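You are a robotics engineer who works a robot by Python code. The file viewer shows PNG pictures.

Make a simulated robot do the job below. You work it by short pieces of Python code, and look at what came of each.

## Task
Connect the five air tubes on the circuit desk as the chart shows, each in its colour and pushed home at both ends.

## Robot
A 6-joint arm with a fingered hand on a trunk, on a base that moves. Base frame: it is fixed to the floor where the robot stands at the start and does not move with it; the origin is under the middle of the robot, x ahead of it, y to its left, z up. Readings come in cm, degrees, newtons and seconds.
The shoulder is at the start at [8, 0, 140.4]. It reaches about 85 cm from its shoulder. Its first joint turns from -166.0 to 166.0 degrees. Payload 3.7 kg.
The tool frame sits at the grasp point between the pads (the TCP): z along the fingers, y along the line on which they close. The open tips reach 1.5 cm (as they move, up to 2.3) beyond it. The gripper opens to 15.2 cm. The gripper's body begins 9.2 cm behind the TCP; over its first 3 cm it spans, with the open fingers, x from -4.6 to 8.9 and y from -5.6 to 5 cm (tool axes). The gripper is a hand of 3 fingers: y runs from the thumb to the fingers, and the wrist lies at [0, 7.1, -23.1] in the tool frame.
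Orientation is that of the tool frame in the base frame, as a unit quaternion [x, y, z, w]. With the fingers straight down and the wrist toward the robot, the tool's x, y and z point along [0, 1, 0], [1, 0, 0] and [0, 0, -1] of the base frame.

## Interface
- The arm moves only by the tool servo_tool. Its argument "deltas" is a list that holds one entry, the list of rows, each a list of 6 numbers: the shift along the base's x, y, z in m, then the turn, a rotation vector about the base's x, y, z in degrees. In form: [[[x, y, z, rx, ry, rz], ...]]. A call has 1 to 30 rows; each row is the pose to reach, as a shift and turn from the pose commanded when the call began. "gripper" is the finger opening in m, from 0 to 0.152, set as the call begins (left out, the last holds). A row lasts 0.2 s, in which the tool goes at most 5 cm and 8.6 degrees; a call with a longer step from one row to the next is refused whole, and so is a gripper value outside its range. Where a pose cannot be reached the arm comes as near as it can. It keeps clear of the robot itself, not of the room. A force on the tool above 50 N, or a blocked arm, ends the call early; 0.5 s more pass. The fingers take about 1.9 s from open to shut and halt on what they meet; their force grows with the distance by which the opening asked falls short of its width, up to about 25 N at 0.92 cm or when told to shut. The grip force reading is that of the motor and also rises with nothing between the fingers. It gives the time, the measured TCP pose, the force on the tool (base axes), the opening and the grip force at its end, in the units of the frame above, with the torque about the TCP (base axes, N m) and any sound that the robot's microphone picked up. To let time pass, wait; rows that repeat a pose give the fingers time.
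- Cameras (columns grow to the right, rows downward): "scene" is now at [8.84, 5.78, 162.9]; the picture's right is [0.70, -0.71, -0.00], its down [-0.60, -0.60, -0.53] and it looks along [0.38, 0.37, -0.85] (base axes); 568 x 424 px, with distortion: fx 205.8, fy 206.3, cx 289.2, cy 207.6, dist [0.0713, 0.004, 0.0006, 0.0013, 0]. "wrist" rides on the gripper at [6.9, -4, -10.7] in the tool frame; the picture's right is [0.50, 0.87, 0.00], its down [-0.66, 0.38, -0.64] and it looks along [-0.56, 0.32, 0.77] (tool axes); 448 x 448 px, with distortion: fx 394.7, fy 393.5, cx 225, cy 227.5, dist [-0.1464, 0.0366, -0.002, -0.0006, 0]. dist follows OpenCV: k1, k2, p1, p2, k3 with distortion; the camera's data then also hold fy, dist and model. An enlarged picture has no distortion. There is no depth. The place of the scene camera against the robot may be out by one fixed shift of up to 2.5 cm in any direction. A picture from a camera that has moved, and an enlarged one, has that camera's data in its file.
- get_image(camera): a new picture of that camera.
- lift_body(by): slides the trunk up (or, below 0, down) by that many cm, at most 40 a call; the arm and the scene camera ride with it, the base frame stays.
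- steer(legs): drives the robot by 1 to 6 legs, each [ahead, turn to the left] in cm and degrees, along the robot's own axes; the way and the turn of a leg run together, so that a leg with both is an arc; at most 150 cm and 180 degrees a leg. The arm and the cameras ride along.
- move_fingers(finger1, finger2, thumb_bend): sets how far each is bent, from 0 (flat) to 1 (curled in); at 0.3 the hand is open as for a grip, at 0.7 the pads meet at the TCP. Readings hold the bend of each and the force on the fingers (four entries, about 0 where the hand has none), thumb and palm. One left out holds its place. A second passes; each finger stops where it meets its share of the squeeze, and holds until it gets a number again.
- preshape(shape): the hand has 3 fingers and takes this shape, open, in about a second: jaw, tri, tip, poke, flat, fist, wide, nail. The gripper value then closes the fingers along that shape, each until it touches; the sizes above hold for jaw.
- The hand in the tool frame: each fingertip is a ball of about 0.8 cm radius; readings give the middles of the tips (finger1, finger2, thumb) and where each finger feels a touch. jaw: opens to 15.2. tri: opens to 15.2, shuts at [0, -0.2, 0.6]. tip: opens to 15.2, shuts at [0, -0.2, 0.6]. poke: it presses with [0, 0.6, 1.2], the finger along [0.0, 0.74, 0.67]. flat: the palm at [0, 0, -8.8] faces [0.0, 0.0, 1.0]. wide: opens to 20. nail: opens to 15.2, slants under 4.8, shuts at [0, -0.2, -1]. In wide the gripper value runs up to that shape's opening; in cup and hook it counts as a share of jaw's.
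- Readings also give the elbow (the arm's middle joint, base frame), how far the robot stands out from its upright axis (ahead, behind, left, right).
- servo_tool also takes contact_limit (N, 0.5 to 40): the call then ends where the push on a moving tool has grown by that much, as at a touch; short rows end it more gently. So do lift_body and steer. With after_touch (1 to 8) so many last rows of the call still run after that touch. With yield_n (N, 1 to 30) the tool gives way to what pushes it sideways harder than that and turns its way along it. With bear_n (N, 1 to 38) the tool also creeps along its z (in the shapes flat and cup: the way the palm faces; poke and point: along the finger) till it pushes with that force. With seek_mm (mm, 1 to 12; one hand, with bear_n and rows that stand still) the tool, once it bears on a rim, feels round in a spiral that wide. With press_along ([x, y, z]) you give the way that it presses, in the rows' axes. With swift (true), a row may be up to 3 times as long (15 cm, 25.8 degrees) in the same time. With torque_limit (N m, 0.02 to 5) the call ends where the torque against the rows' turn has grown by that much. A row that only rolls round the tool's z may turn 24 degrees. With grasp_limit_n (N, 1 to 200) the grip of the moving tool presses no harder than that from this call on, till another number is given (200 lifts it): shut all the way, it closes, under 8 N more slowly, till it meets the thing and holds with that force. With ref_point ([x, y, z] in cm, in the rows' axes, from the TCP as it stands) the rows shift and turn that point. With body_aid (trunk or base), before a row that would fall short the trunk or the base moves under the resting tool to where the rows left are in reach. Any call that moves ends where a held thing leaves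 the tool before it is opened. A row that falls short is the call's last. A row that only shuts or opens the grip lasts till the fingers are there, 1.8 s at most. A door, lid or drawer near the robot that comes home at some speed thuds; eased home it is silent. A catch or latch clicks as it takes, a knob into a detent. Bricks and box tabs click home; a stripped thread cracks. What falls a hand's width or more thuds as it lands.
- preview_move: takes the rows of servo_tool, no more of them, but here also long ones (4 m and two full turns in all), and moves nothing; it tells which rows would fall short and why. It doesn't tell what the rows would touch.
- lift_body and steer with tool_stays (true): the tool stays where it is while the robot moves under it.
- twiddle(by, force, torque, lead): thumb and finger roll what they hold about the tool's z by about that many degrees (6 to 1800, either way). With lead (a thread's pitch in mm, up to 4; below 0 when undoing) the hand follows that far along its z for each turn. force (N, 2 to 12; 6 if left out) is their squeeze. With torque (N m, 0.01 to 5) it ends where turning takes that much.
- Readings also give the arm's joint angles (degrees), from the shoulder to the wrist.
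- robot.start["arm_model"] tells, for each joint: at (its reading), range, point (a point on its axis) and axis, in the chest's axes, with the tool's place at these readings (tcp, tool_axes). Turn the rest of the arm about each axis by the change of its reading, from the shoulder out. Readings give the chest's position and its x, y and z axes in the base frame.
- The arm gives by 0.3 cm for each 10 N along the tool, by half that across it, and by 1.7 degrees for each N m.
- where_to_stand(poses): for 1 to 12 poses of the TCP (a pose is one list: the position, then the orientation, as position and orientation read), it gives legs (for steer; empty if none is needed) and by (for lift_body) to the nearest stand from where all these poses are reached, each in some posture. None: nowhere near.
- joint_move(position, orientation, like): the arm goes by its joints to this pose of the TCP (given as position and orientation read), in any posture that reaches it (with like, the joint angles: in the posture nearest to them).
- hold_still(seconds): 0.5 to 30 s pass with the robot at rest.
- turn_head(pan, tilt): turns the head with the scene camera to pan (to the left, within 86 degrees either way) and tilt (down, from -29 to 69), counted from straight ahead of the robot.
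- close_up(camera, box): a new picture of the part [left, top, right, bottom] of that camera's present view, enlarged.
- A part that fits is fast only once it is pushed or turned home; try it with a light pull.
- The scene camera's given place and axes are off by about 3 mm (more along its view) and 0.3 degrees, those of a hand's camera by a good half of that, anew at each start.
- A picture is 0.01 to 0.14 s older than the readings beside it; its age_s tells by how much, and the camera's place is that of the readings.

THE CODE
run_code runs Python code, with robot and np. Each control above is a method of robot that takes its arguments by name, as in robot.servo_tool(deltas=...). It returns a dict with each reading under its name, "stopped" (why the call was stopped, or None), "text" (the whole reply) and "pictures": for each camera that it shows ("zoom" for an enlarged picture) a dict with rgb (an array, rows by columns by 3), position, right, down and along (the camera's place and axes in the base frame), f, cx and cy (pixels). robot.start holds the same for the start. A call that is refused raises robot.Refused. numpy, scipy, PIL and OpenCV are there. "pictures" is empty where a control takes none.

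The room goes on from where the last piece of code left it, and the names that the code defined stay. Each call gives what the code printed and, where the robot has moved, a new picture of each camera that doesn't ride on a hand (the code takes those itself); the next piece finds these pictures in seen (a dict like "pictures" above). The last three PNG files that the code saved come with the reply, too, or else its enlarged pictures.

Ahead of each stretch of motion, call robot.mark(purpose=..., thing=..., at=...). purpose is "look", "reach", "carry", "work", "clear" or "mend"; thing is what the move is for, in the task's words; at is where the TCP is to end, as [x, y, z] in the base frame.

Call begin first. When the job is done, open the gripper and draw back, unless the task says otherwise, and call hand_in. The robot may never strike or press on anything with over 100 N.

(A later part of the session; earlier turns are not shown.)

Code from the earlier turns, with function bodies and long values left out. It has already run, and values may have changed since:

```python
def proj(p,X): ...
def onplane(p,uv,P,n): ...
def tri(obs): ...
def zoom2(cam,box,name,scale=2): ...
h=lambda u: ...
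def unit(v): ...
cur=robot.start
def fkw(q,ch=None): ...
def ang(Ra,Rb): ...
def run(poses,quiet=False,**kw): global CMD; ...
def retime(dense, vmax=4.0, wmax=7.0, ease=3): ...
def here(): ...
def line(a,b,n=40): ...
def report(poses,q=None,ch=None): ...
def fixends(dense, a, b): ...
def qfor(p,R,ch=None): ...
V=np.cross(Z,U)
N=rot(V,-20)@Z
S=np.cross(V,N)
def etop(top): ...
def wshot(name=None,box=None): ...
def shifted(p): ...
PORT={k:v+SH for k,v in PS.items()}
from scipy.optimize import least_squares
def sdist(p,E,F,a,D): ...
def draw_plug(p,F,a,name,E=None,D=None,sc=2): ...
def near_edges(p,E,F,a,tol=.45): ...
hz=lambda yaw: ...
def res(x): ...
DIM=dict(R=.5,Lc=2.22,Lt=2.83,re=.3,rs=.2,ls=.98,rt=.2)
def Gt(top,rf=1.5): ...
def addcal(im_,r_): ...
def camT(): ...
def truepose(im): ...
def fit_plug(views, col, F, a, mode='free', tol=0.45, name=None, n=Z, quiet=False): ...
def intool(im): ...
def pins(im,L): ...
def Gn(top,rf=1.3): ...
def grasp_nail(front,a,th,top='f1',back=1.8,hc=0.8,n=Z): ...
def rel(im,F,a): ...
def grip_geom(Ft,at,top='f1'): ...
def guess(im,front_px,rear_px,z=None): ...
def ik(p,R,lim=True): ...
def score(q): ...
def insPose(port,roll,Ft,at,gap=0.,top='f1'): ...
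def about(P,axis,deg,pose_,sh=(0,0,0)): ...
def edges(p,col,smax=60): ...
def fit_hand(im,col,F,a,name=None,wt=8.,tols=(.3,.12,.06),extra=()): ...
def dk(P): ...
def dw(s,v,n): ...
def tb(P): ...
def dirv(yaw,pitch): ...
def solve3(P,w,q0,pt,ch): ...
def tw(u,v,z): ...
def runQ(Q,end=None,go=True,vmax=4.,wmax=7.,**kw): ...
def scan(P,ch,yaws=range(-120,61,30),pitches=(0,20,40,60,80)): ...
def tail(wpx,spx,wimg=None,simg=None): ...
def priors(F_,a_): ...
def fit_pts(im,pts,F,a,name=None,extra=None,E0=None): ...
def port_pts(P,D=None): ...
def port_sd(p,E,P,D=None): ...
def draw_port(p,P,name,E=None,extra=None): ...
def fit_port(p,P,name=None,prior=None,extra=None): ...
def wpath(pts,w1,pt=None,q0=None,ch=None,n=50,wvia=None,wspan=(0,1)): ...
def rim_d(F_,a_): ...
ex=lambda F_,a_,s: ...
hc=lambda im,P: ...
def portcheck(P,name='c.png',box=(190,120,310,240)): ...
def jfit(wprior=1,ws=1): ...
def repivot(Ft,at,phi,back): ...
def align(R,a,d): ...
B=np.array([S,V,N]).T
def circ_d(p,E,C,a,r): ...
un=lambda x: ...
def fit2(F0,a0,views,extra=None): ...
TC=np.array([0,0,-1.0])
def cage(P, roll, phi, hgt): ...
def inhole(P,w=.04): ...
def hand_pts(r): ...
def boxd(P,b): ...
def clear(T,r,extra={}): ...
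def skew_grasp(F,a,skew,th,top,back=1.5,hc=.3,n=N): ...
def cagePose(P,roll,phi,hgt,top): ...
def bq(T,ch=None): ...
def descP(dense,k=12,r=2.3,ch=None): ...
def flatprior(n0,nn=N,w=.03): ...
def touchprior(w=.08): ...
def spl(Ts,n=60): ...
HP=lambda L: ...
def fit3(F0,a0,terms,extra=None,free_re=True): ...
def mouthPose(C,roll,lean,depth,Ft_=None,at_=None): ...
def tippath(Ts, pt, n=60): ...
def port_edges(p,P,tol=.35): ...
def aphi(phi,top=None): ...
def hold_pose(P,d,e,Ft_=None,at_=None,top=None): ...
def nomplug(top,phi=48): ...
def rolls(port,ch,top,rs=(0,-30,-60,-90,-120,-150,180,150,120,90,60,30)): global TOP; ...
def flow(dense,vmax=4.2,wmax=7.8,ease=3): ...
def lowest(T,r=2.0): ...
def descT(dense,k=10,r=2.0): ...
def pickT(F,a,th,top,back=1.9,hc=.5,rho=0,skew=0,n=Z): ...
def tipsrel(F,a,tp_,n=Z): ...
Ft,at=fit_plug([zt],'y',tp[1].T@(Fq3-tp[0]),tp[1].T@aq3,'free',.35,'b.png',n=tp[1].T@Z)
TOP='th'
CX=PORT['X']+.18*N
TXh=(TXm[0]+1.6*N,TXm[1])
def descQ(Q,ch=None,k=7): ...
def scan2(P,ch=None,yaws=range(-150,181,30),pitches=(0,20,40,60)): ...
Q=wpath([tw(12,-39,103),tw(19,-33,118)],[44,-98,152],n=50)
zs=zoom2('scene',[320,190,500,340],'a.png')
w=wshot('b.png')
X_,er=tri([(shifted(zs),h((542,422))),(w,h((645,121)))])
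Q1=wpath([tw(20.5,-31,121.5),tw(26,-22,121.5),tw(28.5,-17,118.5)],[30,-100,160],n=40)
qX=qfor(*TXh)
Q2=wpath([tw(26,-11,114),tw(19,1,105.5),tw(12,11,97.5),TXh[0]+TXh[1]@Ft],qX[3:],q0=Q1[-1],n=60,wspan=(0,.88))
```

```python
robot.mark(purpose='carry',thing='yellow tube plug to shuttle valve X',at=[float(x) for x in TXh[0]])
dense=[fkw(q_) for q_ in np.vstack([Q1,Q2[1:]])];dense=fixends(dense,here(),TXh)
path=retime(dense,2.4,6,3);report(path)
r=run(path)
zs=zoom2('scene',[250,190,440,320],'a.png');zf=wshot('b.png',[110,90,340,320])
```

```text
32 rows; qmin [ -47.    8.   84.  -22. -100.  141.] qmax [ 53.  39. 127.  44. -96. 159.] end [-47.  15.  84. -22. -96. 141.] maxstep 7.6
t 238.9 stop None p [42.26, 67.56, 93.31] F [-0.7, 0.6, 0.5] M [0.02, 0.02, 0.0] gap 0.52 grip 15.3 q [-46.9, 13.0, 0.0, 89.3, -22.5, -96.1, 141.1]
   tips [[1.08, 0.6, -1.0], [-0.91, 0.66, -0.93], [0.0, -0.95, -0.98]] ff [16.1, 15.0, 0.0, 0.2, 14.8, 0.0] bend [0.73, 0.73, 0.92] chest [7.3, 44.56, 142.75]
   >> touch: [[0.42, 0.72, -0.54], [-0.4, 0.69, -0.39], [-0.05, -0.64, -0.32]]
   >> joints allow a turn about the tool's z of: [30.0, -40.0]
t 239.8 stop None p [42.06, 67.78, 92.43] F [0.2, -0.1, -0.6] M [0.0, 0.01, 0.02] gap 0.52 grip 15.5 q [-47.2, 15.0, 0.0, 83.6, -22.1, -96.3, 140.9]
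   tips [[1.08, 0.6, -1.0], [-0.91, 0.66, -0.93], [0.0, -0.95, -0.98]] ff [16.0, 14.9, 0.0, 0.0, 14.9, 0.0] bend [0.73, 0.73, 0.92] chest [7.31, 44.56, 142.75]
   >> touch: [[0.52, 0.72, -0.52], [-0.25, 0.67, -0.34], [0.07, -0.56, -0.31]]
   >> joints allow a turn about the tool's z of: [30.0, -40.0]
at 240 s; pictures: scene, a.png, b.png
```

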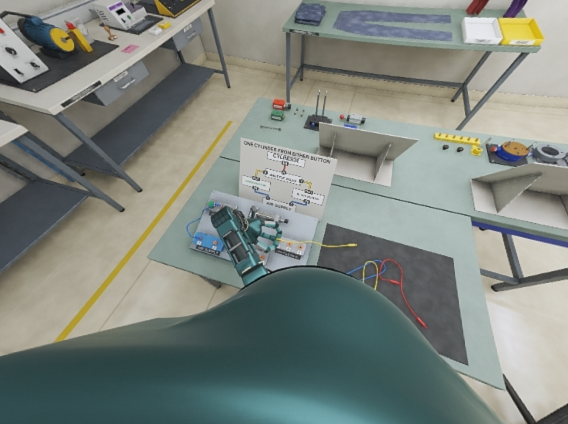

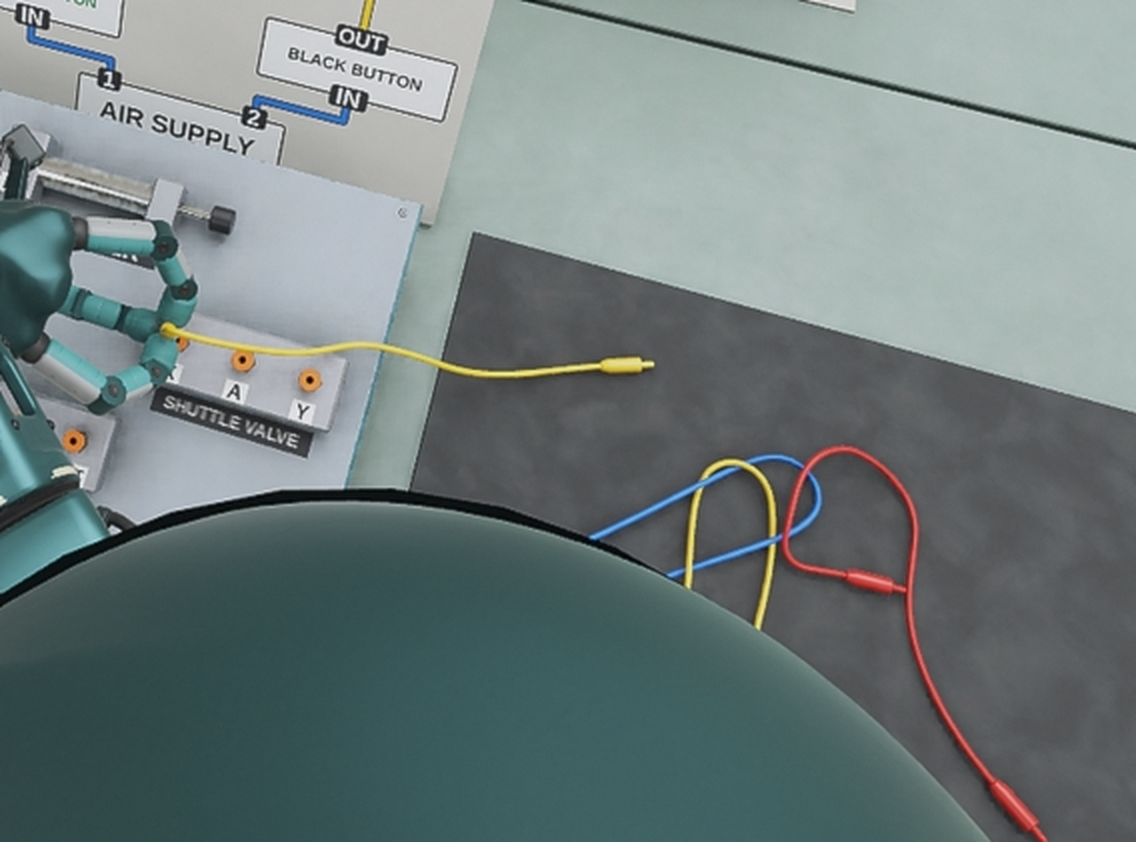

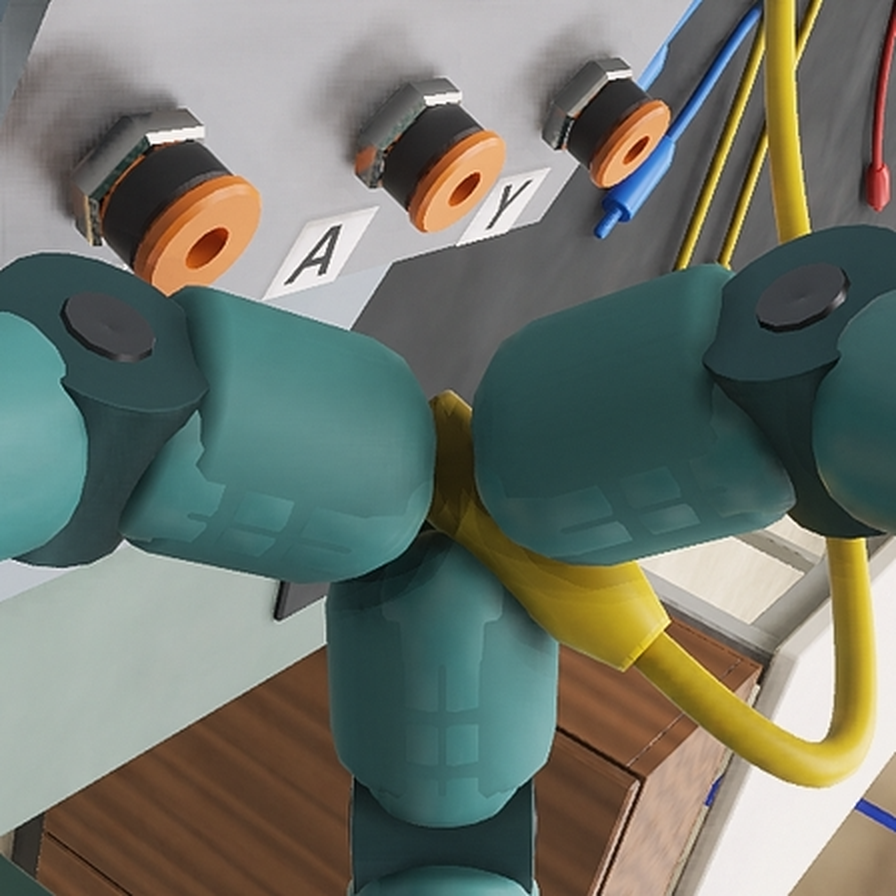

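```python
zp=wshot(None,[130,120,190,180]);tp=truepose(zp)
CXq=fit_port(zp,CX,'a.png',prior=.3);print(dk(CXq))
zA=wshot(None,[205,110,250,155]);CAq=fit_port(zA,PORT['A']+.18*N,None,prior=.3);print(dk(CAq))
zY=wshot(None,[250,105,290,145]);CYq=fit_port(zY,PORT['Y']+.18*N,None,prior=.3);print(dk(CYq))
zb=wshot('b.png',[205,180,295,270]);z4=wshot('c.png',[258,238,290,270])
```

```text
port [42.874 68.316 89.603] moved [-0.082  0.103  0.038] n 489 rms 1.28 sd 0.024
[13.118 13.669  4.331]
port [43.766 63.94  89.578] moved [-0.097  0.128  0.025] n 676 rms 1.53 sd 0.023
[13.101  9.202  4.31 ]
port [44.686 59.894 89.688] moved [-0.071  0.501  0.152] n 431 rms 2.23 sd 0.038
[13.221  5.054  4.384]
at 240 s; pictures: a.png, b.png, c.png
```

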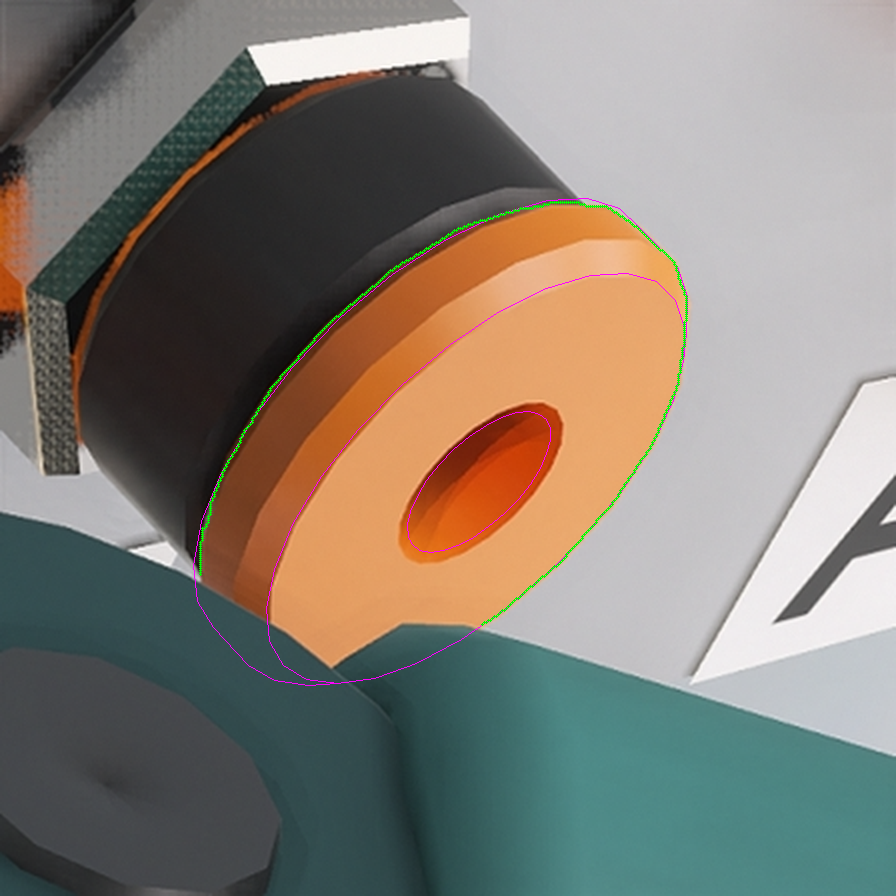

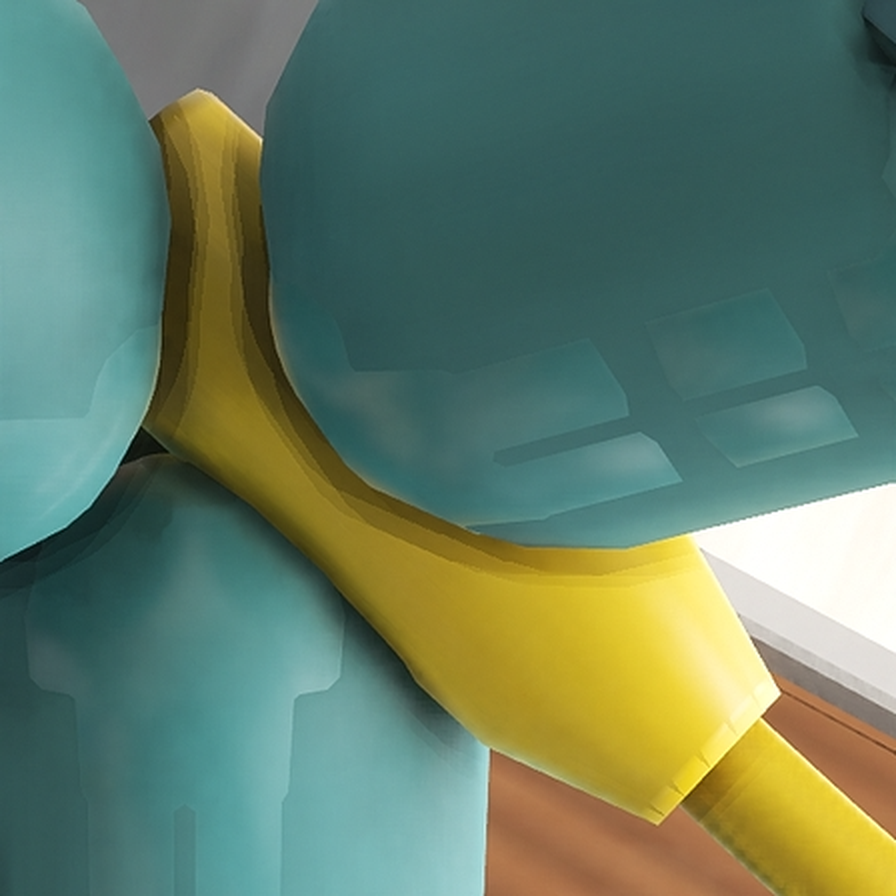

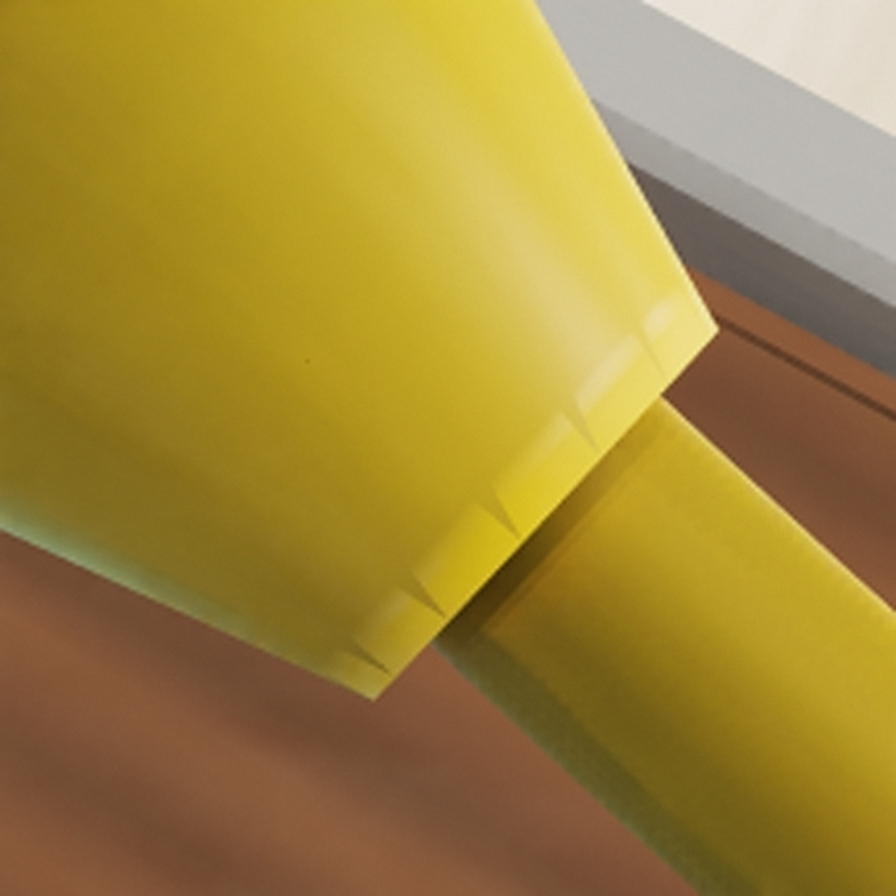

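```python
zbt=intool(zb);z4t=intool(z4)
Ew=HP([(150,121),(175,103),(198,90),(212,93),(235,113),(260,137),(697,541),(142,427),(168,451),(430,696),(485,745)])
Er=HP([(717,329),(667,379),(600,451),(521,540),(446,618),(391,677),(374,700)])
Ez4=HP([(538,2),(625,163),(705,308),(2,528),(180,610),(350,689)])
Ft1,at1=fit3(Ft,at,[(zbt,Ew,1,'s'),(z4t,Ez4,2,'s'),(z4t,Er,2,'s')],touchprior(.1))
grip_geom(Ft1,at1,'th');draw_plug(zbt,Ft1,at1,'a.png',Ew);draw_plug(z4t,Ft1,at1,'b.png',Er)
print(Ft+.98*at,Ft1+.98*at1)
print('tip',(tp[0]+tp[1]@(Ft1+.98*at1)-CXq)@B,'axis',(tp[1]@at1)@B,'ray',unit(CXq-zp['position'])@B)
zs=zoom2('scene',[268,232,308,262],'c.png')
```

```text
[-3.2 -2.4  1.4  0.1 -0.  -0.5  0.7  0.  -0.1  0.1 -0.1  0.6 -0.1 -0.5  0.1  0.   0.1 -0.  -0.6 -0.6 -0.1 -0.3 -0.3  0.5 -0.1  0.3  1.1 -2.4  0.2] sd [0.004 0.012 0.004 0.051 0.013]
plug in tool [-0.06  -0.366  0.145] [ 0.004 -0.837  0.547] phi 56.9 lat -0.06 yaw 0.3
   f1 (fwd,lat,up) [-1.43   1.149  0.423]
   f2 (fwd,lat,up) [-1.451 -0.841  0.345]
   th (fwd,lat,up) [-0.126  0.069  1.26 ]
   touch f1 [-1.27   0.585 -0.041]
   touch f2 [-1.134 -0.186 -0.159]
   touch th [-0.086  0.134  0.486]
[ 0.001 -1.335  0.572] [-0.056 -1.187  0.68 ]
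tip [ 0.061 -0.162  1.576] axis [-0.017  0.075 -0.997] ray [-0.532 -0.73  -0.429]
at 240 s; pictures: a.png, b.png, c.png
```

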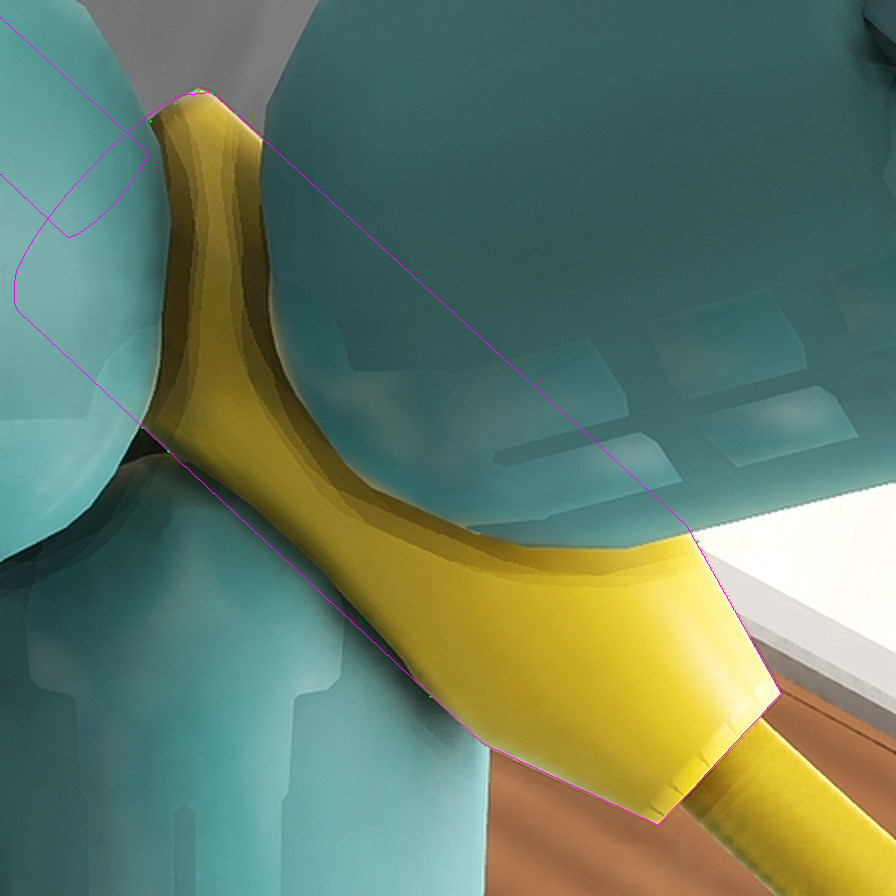

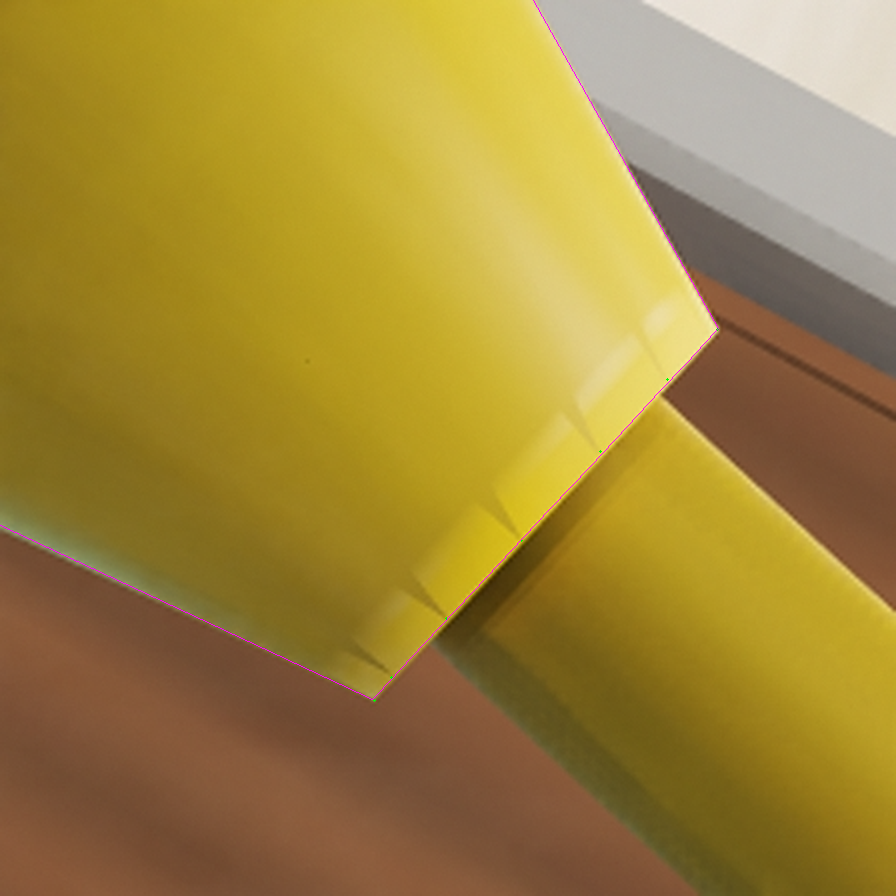

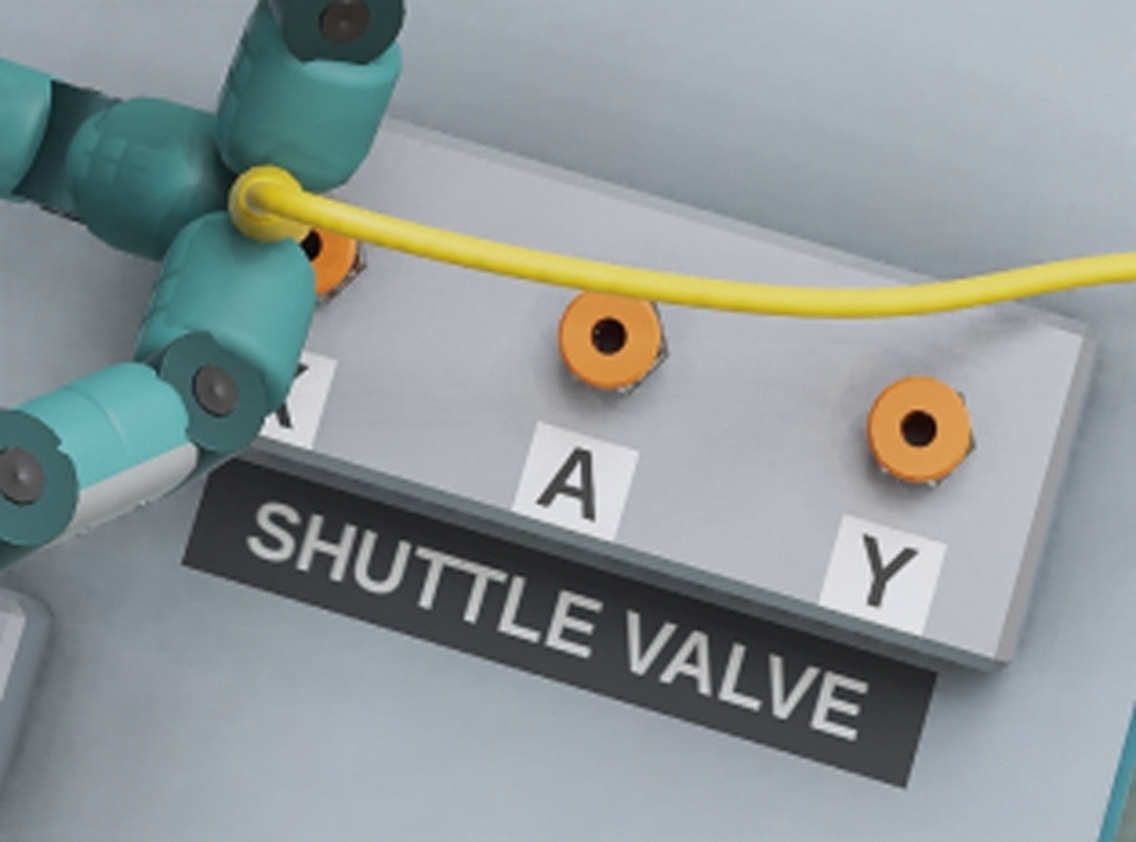

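```python
TOFF=np.array([-.145,-.085,0])
def touchprior(w=.1):
    T_=[np.array(t)+TOFF for t in cur.get('touch',[]) if isinstance(t,(list,tuple))]
    return lambda F_,a_:[(np.linalg.norm(np.cross(t-F_,a_))-.43)/w for t in T_]
Ft1,at1=fit3(Ft,at,[(zbt,Ew,1,'s'),(z4t,Ez4,2,'s'),(z4t,Er,2,'s')],touchprior(.1))
print('tip',(tp[0]+tp[1]@(Ft1+.98*at1)-CXq)@B,'axis',(tp[1]@at1)@B)
q=shifted(zs);o_=onplane(q,h((608,336)),CXq,N);q['position']=q['position']+(CXq-4.5*V-o_)
print([proj(q,P_)[0]*2+.5 for P_ in (CXq,CXq-4.5*V,CXq-9*V)])
draw_plug(q,tp[0]+tp[1]@Ft1,tp[1]@at1,'a.png')
```

```text
[-3.5 -2.7  1.2  0.1 -0.  -0.5  0.7 -0.  -0.1  0.1 -0.1  0.6 -0.1 -0.5  0.1  0.   0.1 -0.  -0.6 -0.6 -0.1 -0.3 -0.3  0.5 -0.1  0.3  0.1 -0.7  1. ] sd [0.004 0.013 0.004 0.051 0.015]
tip [ 0.066 -0.154  1.576] axis [-0.017  0.076 -0.997]
[array([302.787, 245.078]), array([608.021, 336.004]), array([918.715, 428.557])]
at 240 s; pictures: a.png
```

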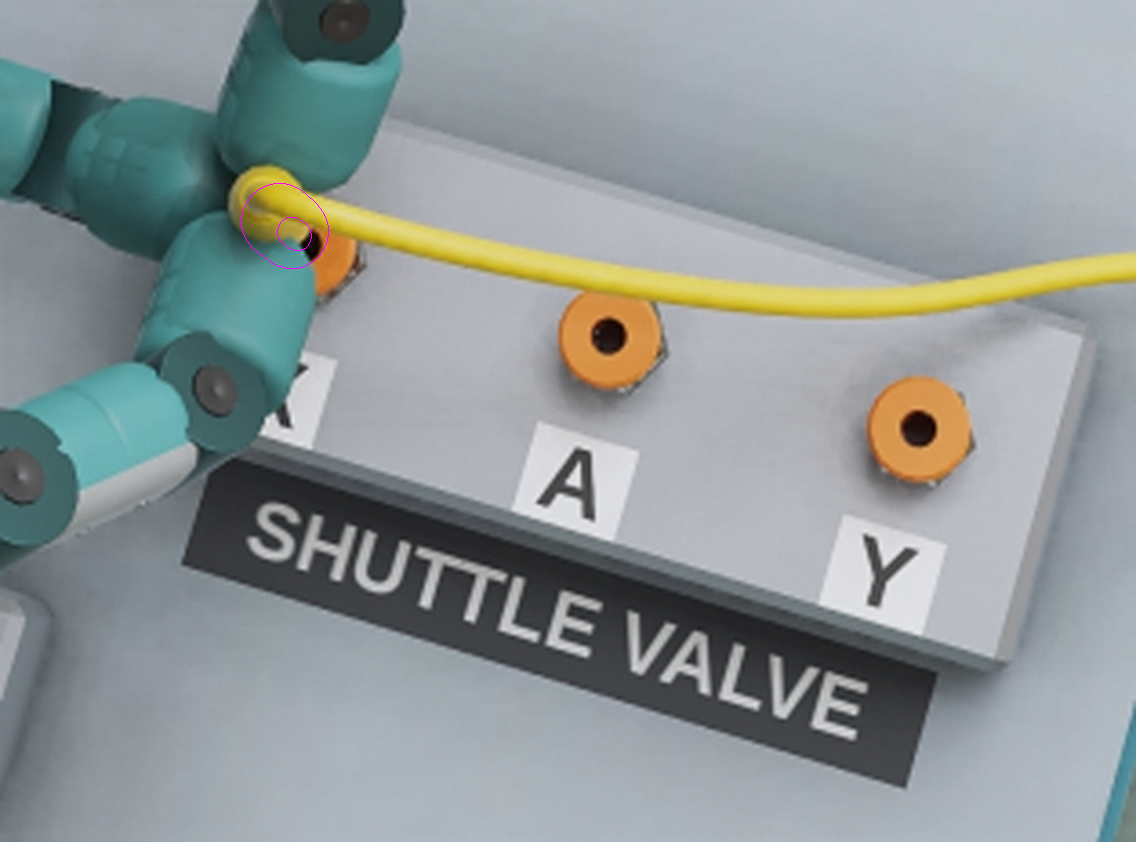

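```python
DIM0=dict(DIM);k_=.979
DIM.update({k:v*k_ for k,v in DIM0.items()})
TOFF=np.zeros(3)
Ft1,at1=fit3(Ft,at,[(zbt,Ew,1,'s'),(z4t,Ez4,2,'s'),(z4t,Er,2,'s')],None)
Ft,at=Ft1,at1;grip_geom(Ft,at,'th')
TIP=Ft+DIM['ls']*at
print('tip',(tp[0]+tp[1]@TIP-CXq)@B)
draw_plug(q,tp[0]+tp[1]@Ft,tp[1]@at,'a.png')
TM=mouthPose(CXq,90,7,0);print(ang(TM[1],tp[1]),clear((TM[0]-.5*N,TM[1]),1.1))
```

```text
[-0.9 -0.2  3.   1.  -0.2 -0.7  0.5  0.2  0.1  0.2 -0.2  0.5 -0.1 -0.3  0.   0.1  0.3  0.1 -0.5 -0.4 -0.3 -0.1 -0.1  0.7  0.2  1.1] sd [0.003 0.01  0.005 0.039 0.021]
plug in tool [ 0.046 -0.408 -0.027] [ 0.005 -0.837  0.547] phi 56.9 lat 0.05 yaw 0.3
   f1 (fwd,lat,up) [-1.371  1.043  0.256]
   f2 (fwd,lat,up) [-1.392 -0.948  0.18 ]
   th (fwd,lat,up) [-0.067 -0.038  1.095]
   touch f1 [-1.212  0.478 -0.207]
   touch f2 [-1.075 -0.293 -0.325]
   touch th [-0.027  0.026  0.32 ]
tip [ 0.176 -0.006  1.665]
3.3357653377374366 [(-0.04, 'tht', 'X'), (0.42, 'thd', 'shu'), (0.65, 'thd', 'X')]
at 240 s; pictures: a.png
```

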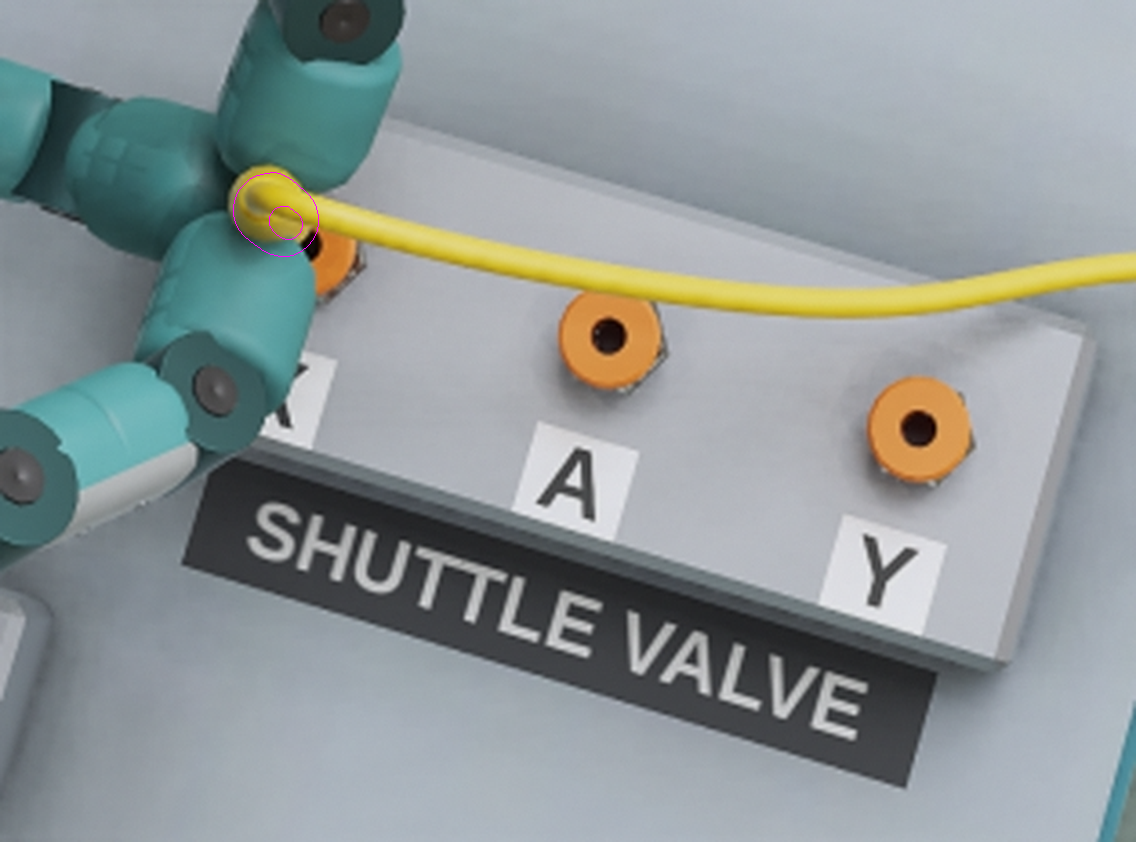

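```python
CMD=tp
def into(TM,tp,limit=6,deep=.72,thing=''):
    h0=(tp[0]+tp[1]@TIP-(TM[0]+TM[1]@TIP))@N
    path=tippath([tp,(TM[0]+.35*N,TM[1])],TIP,max(3,int(h0/.4)+1))[1:]+[(TM[0]+d*N,TM[1]) for d in np.r_[.15,0,np.arange(-.14,-deep-.01,-.115)]]
    robot.mark(purpose='work',thing=thing,at=[float(x) for x in TM[0]-.5*N])
    r=run(path,contact_limit=limit);print('F',np.array(cur['wrist_force'])@B);return r
r=into(TM,tp,thing='yellow tube plug into shuttle valve X')
zf=wshot('a.png',[130,110,330,310]);tp=truepose(zf)
zA=wshot(None,[215,120,275,180]);CA2=fit_port(zA,CAq,None,prior=.05);CXq2=CXq+CA2-CAq
print('tip rel',(tp[0]+tp[1]@TIP-CXq2)@B)
draw_port(zf,CXq2,'b.png',None,(tp[0]+tp[1]@Ft,tp[1]@at))
```

```text
t 243.2 stop stopped in row 12: the force on the tool changed by as much as was asked; the commanded pose now lies on the row's line, as far along as the tool got p [42.5, 67.74, 90.36] F [-0.3, -0.5, -0.1] M [-0.02, -0.01, 0.02] gap 0.52 grip 15.0 q [-46.9, 13.3, 0.0, 82.1, -21.5, -90.6, 140.1]
   tips [[1.08, 0.6, -1.0], [-0.91, 0.66, -0.93], [0.0, -0.95, -0.98]] ff [17.5, 17.1, 0.0, 0.0, 11.4, 0.1] bend [0.73, 0.73, 0.91] chest [7.28, 44.51, 142.75]
   >> touch: [[0.55, 0.64, -0.5], [-0.27, 0.68, -0.47], [-0.09, -0.48, -0.3]]
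   >> joints allow a turn about the tool's z of: [30.0, -60.0]
   >> stopped in row 12: the force on the tool changed by as much as was asked; the commanded pose now lies on the row's line, as far along as the tool got
F [-0.405 -0.429  0.041]
port [43.678 63.94  89.443] moved [-0.088  0.001 -0.135] n 150 rms 2.01 sd 0.054
tip rel [-0.014  0.083 -0.377]
at 243 s; pictures: scene, a.png, b.png
```

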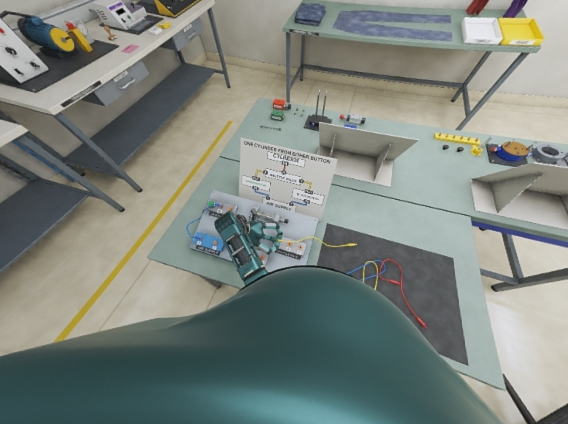

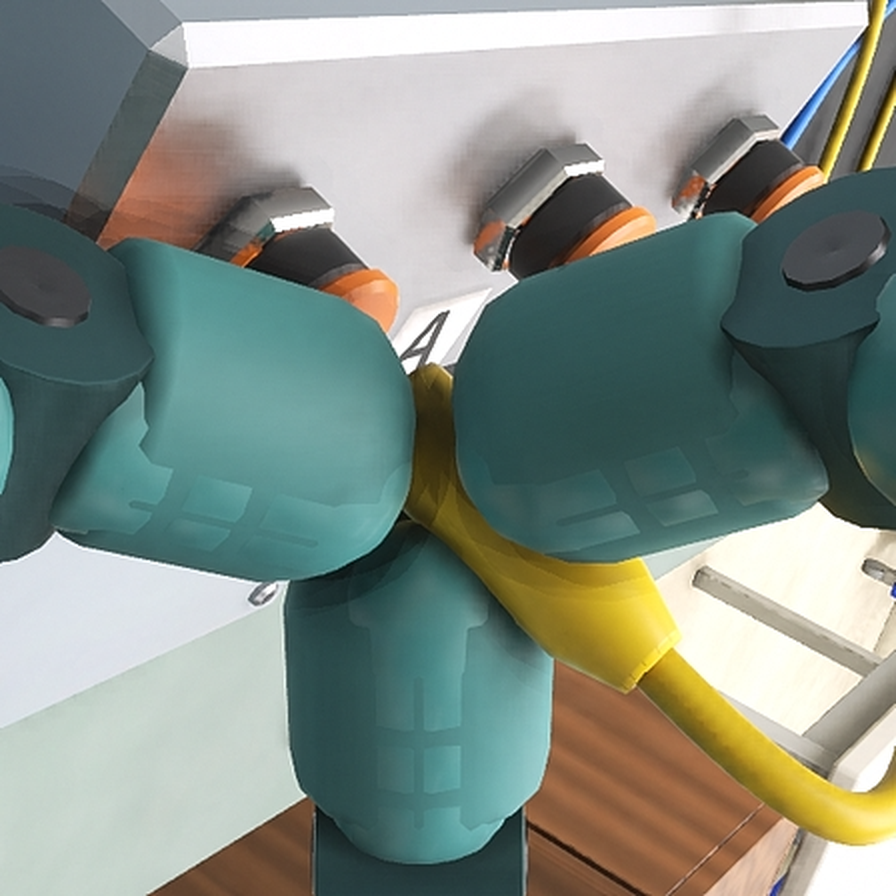

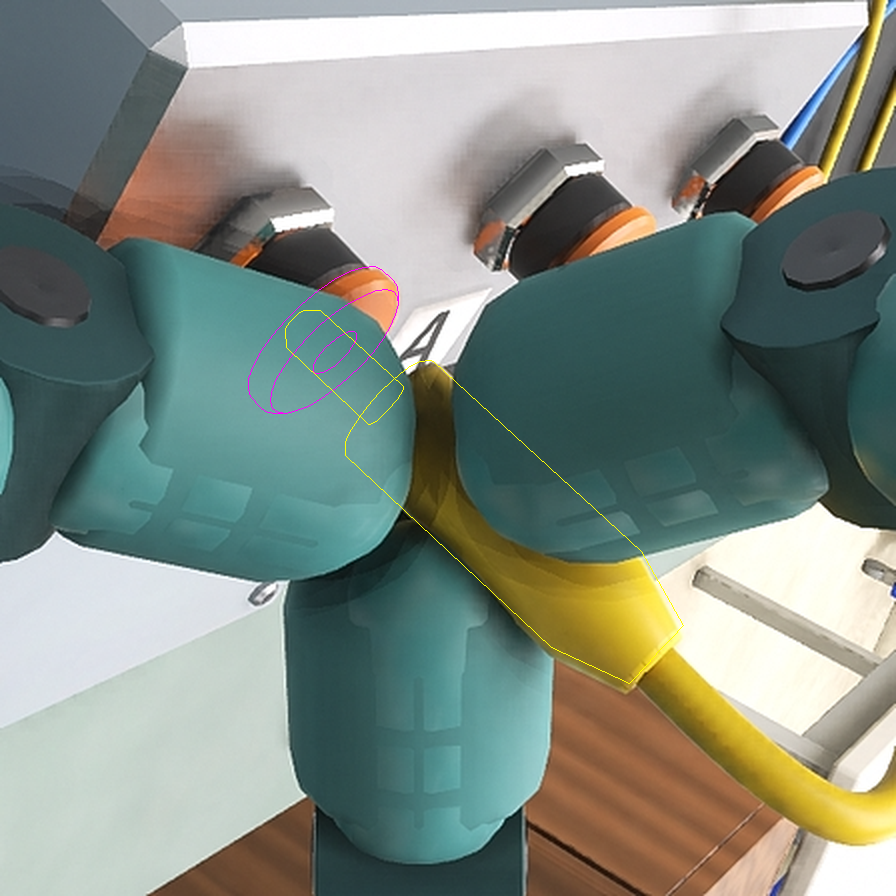

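```python
CXq=CXq2;CMD=tp
r=run([(tp[0]-d*N,tp[1]) for d in (.12,.24,.3,.3)])
print('F',np.array(cur['wrist_force'])@B)
zf=wshot('b.png',[130,110,330,310]);tp=truepose(zf);print('tip rel',(tp[0]+tp[1]@TIP-CXq)@B)
def regrip(C,roll,tp,lean_dir,thing,phi=10,hgt=2.15,go=True):
    c0=here()
    T1=cagePose(C+.45*lean_dir,roll,phi,hgt,TOP);T0=(tp[0]+.1*N,tp[1])
    path=line(c0,T0,3)[1:]+[T0]+retime(tippath([T0,T1],TC,30),.8,6.5,2);report(path)
    ap_=unit(-N-.22*lean_dir);Fp_=C-.5*ap_
    tips0=np.array([2.05*etop(k)+TC for k in ('f1','f2','th')])
    print('least tip gap',min(np.linalg.norm(np.cross(t-Fp_,ap_))-1.3 for p,R in path[3:] for t in p+tips0@R.T),[clear(T,2.05)[0] for T in path[3::3]])
    if not go: return
    robot.mark(purpose='reach',thing=thing,at=[float(x) for x in T1[0]])
    return run(path,gripper=.025,contact_limit=10)
regrip(CXq,90,tp,-V,'',go=False)
```

```text
t 244.5 stop None p [42.52, 67.73, 90.32] F [-1.6, -0.9, 6.2] M [0.0, 0.0, 0.0] gap 0.51 grip 15.0 q [-46.9, 13.5, 0.0, 81.6, -21.6, -90.3, 140.2]
   tips [[1.08, 0.6, -1.0], [-0.91, 0.66, -0.93], [0.0, -0.95, -0.98]] ff [17.1, 16.9, 0.0, 0.0, 11.8, 0.0] bend [0.73, 0.73, 0.91] chest [7.22, 44.47, 142.7]
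   >> touch: [[0.49, 0.7, -0.47], [-0.3, 0.79, -0.46], [-0.05, -0.55, -0.29]]
   >> joints allow a turn about the tool's z of: [30.0, -60.0]
F [ 0.477 -0.559  6.424]
tip rel [-0.009  0.074 -0.425]
12 rows; qmin [-47.  -6.  81. -22. -90. 113.] qmax [-26.  14. 113.  18. -77. 140.] end [-26.  -6. 113.  18. -77. 113.] maxstep 7.2
least tip gap 0.43915653355289086 [(0.36, 'thd', 'shu'), (0.57, 'tht', 'X'), (1.02, 'tht', 'X')]
at 244 s; pictures: scene, b.png
```

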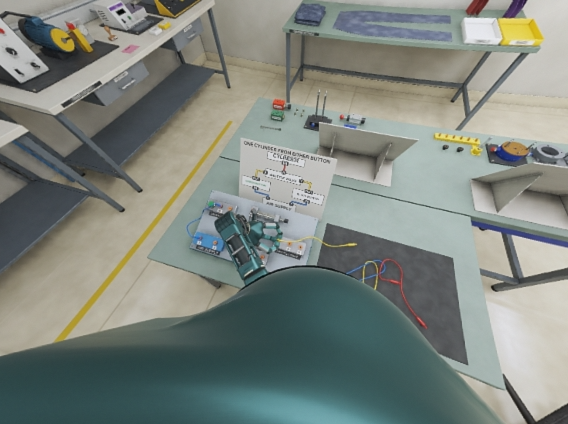

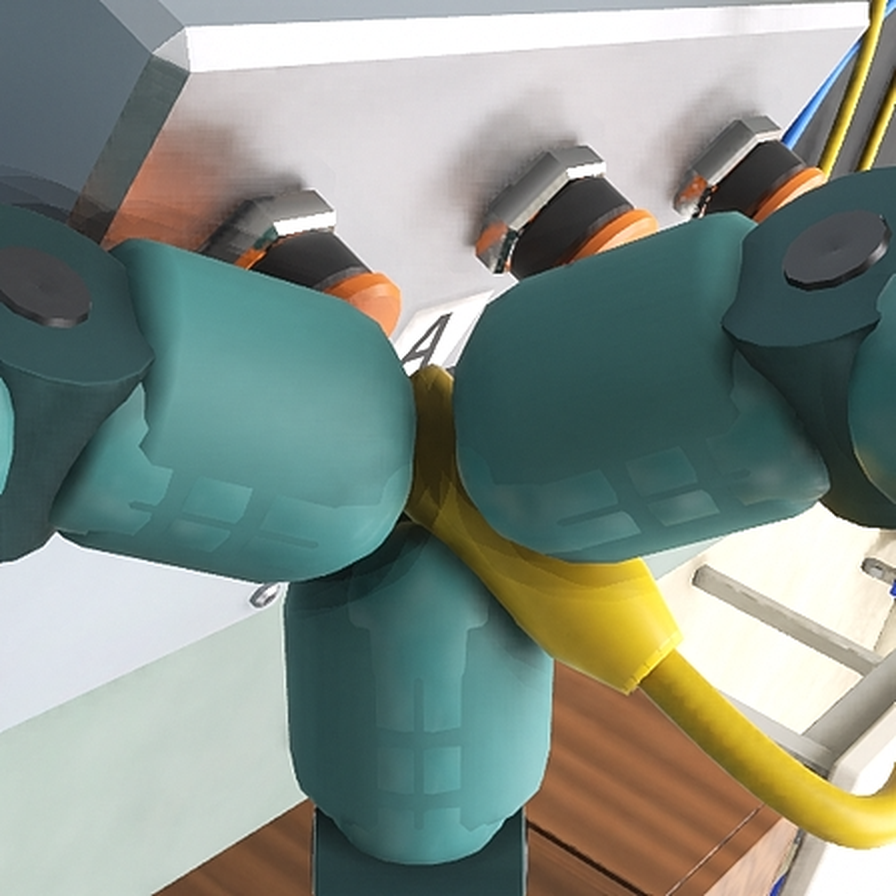

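```python
r=regrip(CXq,90,tp,-V,'yellow tube plug at X: grip for the push')
zr=wshot('a.png',[130,130,320,320]);tp=truepose(zr)
CXq=fit_port(zr,CXq,None,prior=.05);print('cage rel',(tp[0]+tp[1]@TC-CXq)@B)
def fit_standing(zr,C,col,a0,name='b.png'):
    a0=unit(a0);F0=C-.56*a0
    F1,a1=fit_plug([zr],col,F0,a0,'free',.4,None,n=S,quiet=True);E=near_edges(zr,edges(zr,col),F1,a1,.06);E=E[::max(1,len(E)//40)]
    e1=unit(np.cross(S,a1));e2=np.cross(a1,e1);un=lambda x:(F1+x[0]*a1+x[1]*e1+x[3]*e2,unit(a1+x[2]*e1+x[4]*e2))
    o=least_squares(lambda x:np.r_[(sdist(zr,E,*un(x),DIM)+.1)/1.,inhole(C,.04)(*un(x))],np.zeros(5),x_scale=.1,loss='soft_l1');F,a=un(o.x)
    print('standing: free tip',(F1+a1*DIM['ls']-C)@B,'| tip',(F+a*DIM['ls']-C)@B,'axis',a@B,'med %.2f'%np.median(np.abs(o.fun)));draw_plug(zr,F,a,name,E);return F,a
Fw,aw=fit_standing(zr,CXq,'y',-N+.2*V)
```

```text
12 rows; qmin [-47.  -6.  81. -22. -90. 113.] qmax [-26.  14. 113.  18. -77. 140.] end [-26.  -6. 113.  18. -77. 113.] maxstep 7.2
least tip gap 0.43915653355289086 [(0.36, 'thd', 'shu'), (0.57, 'tht', 'X'), (1.02, 'tht', 'X')]
t 247.3 stop None p [42.67, 67.57, 90.79] F [-0.3, 0.2, -0.3] M [-0.03, 0.0, -0.01] gap 2.57 grip 0.1 q [-25.0, -5.9, 0.0, 113.8, 18.5, -76.9, 113.1]
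   tips [[1.76, 1.08, -1.0], [-1.75, 0.96, -1.05], [-0.01, -1.96, -0.96]] ff [0.1, 0.0, 0.0, 0.0, 0.1, 0.0] bend [0.69, 0.69, 0.55] chest [7.18, 44.54, 142.69]
   >> joints allow a turn about the tool's z of: [40.0, -50.0]
port [42.744 68.228 89.576] moved [-0.043 -0.089  0.108] n 136 rms 0.60 sd 0.056
cage rel [ 0.102 -0.413  2.126]
standing: free tip [-0.135 -0.104 -0.577] | tip [-0.056 -0.04  -0.539] axis [ 0.033  0.147 -0.989] med 0.34
at 247 s; pictures: scene, a.png, b.png
```

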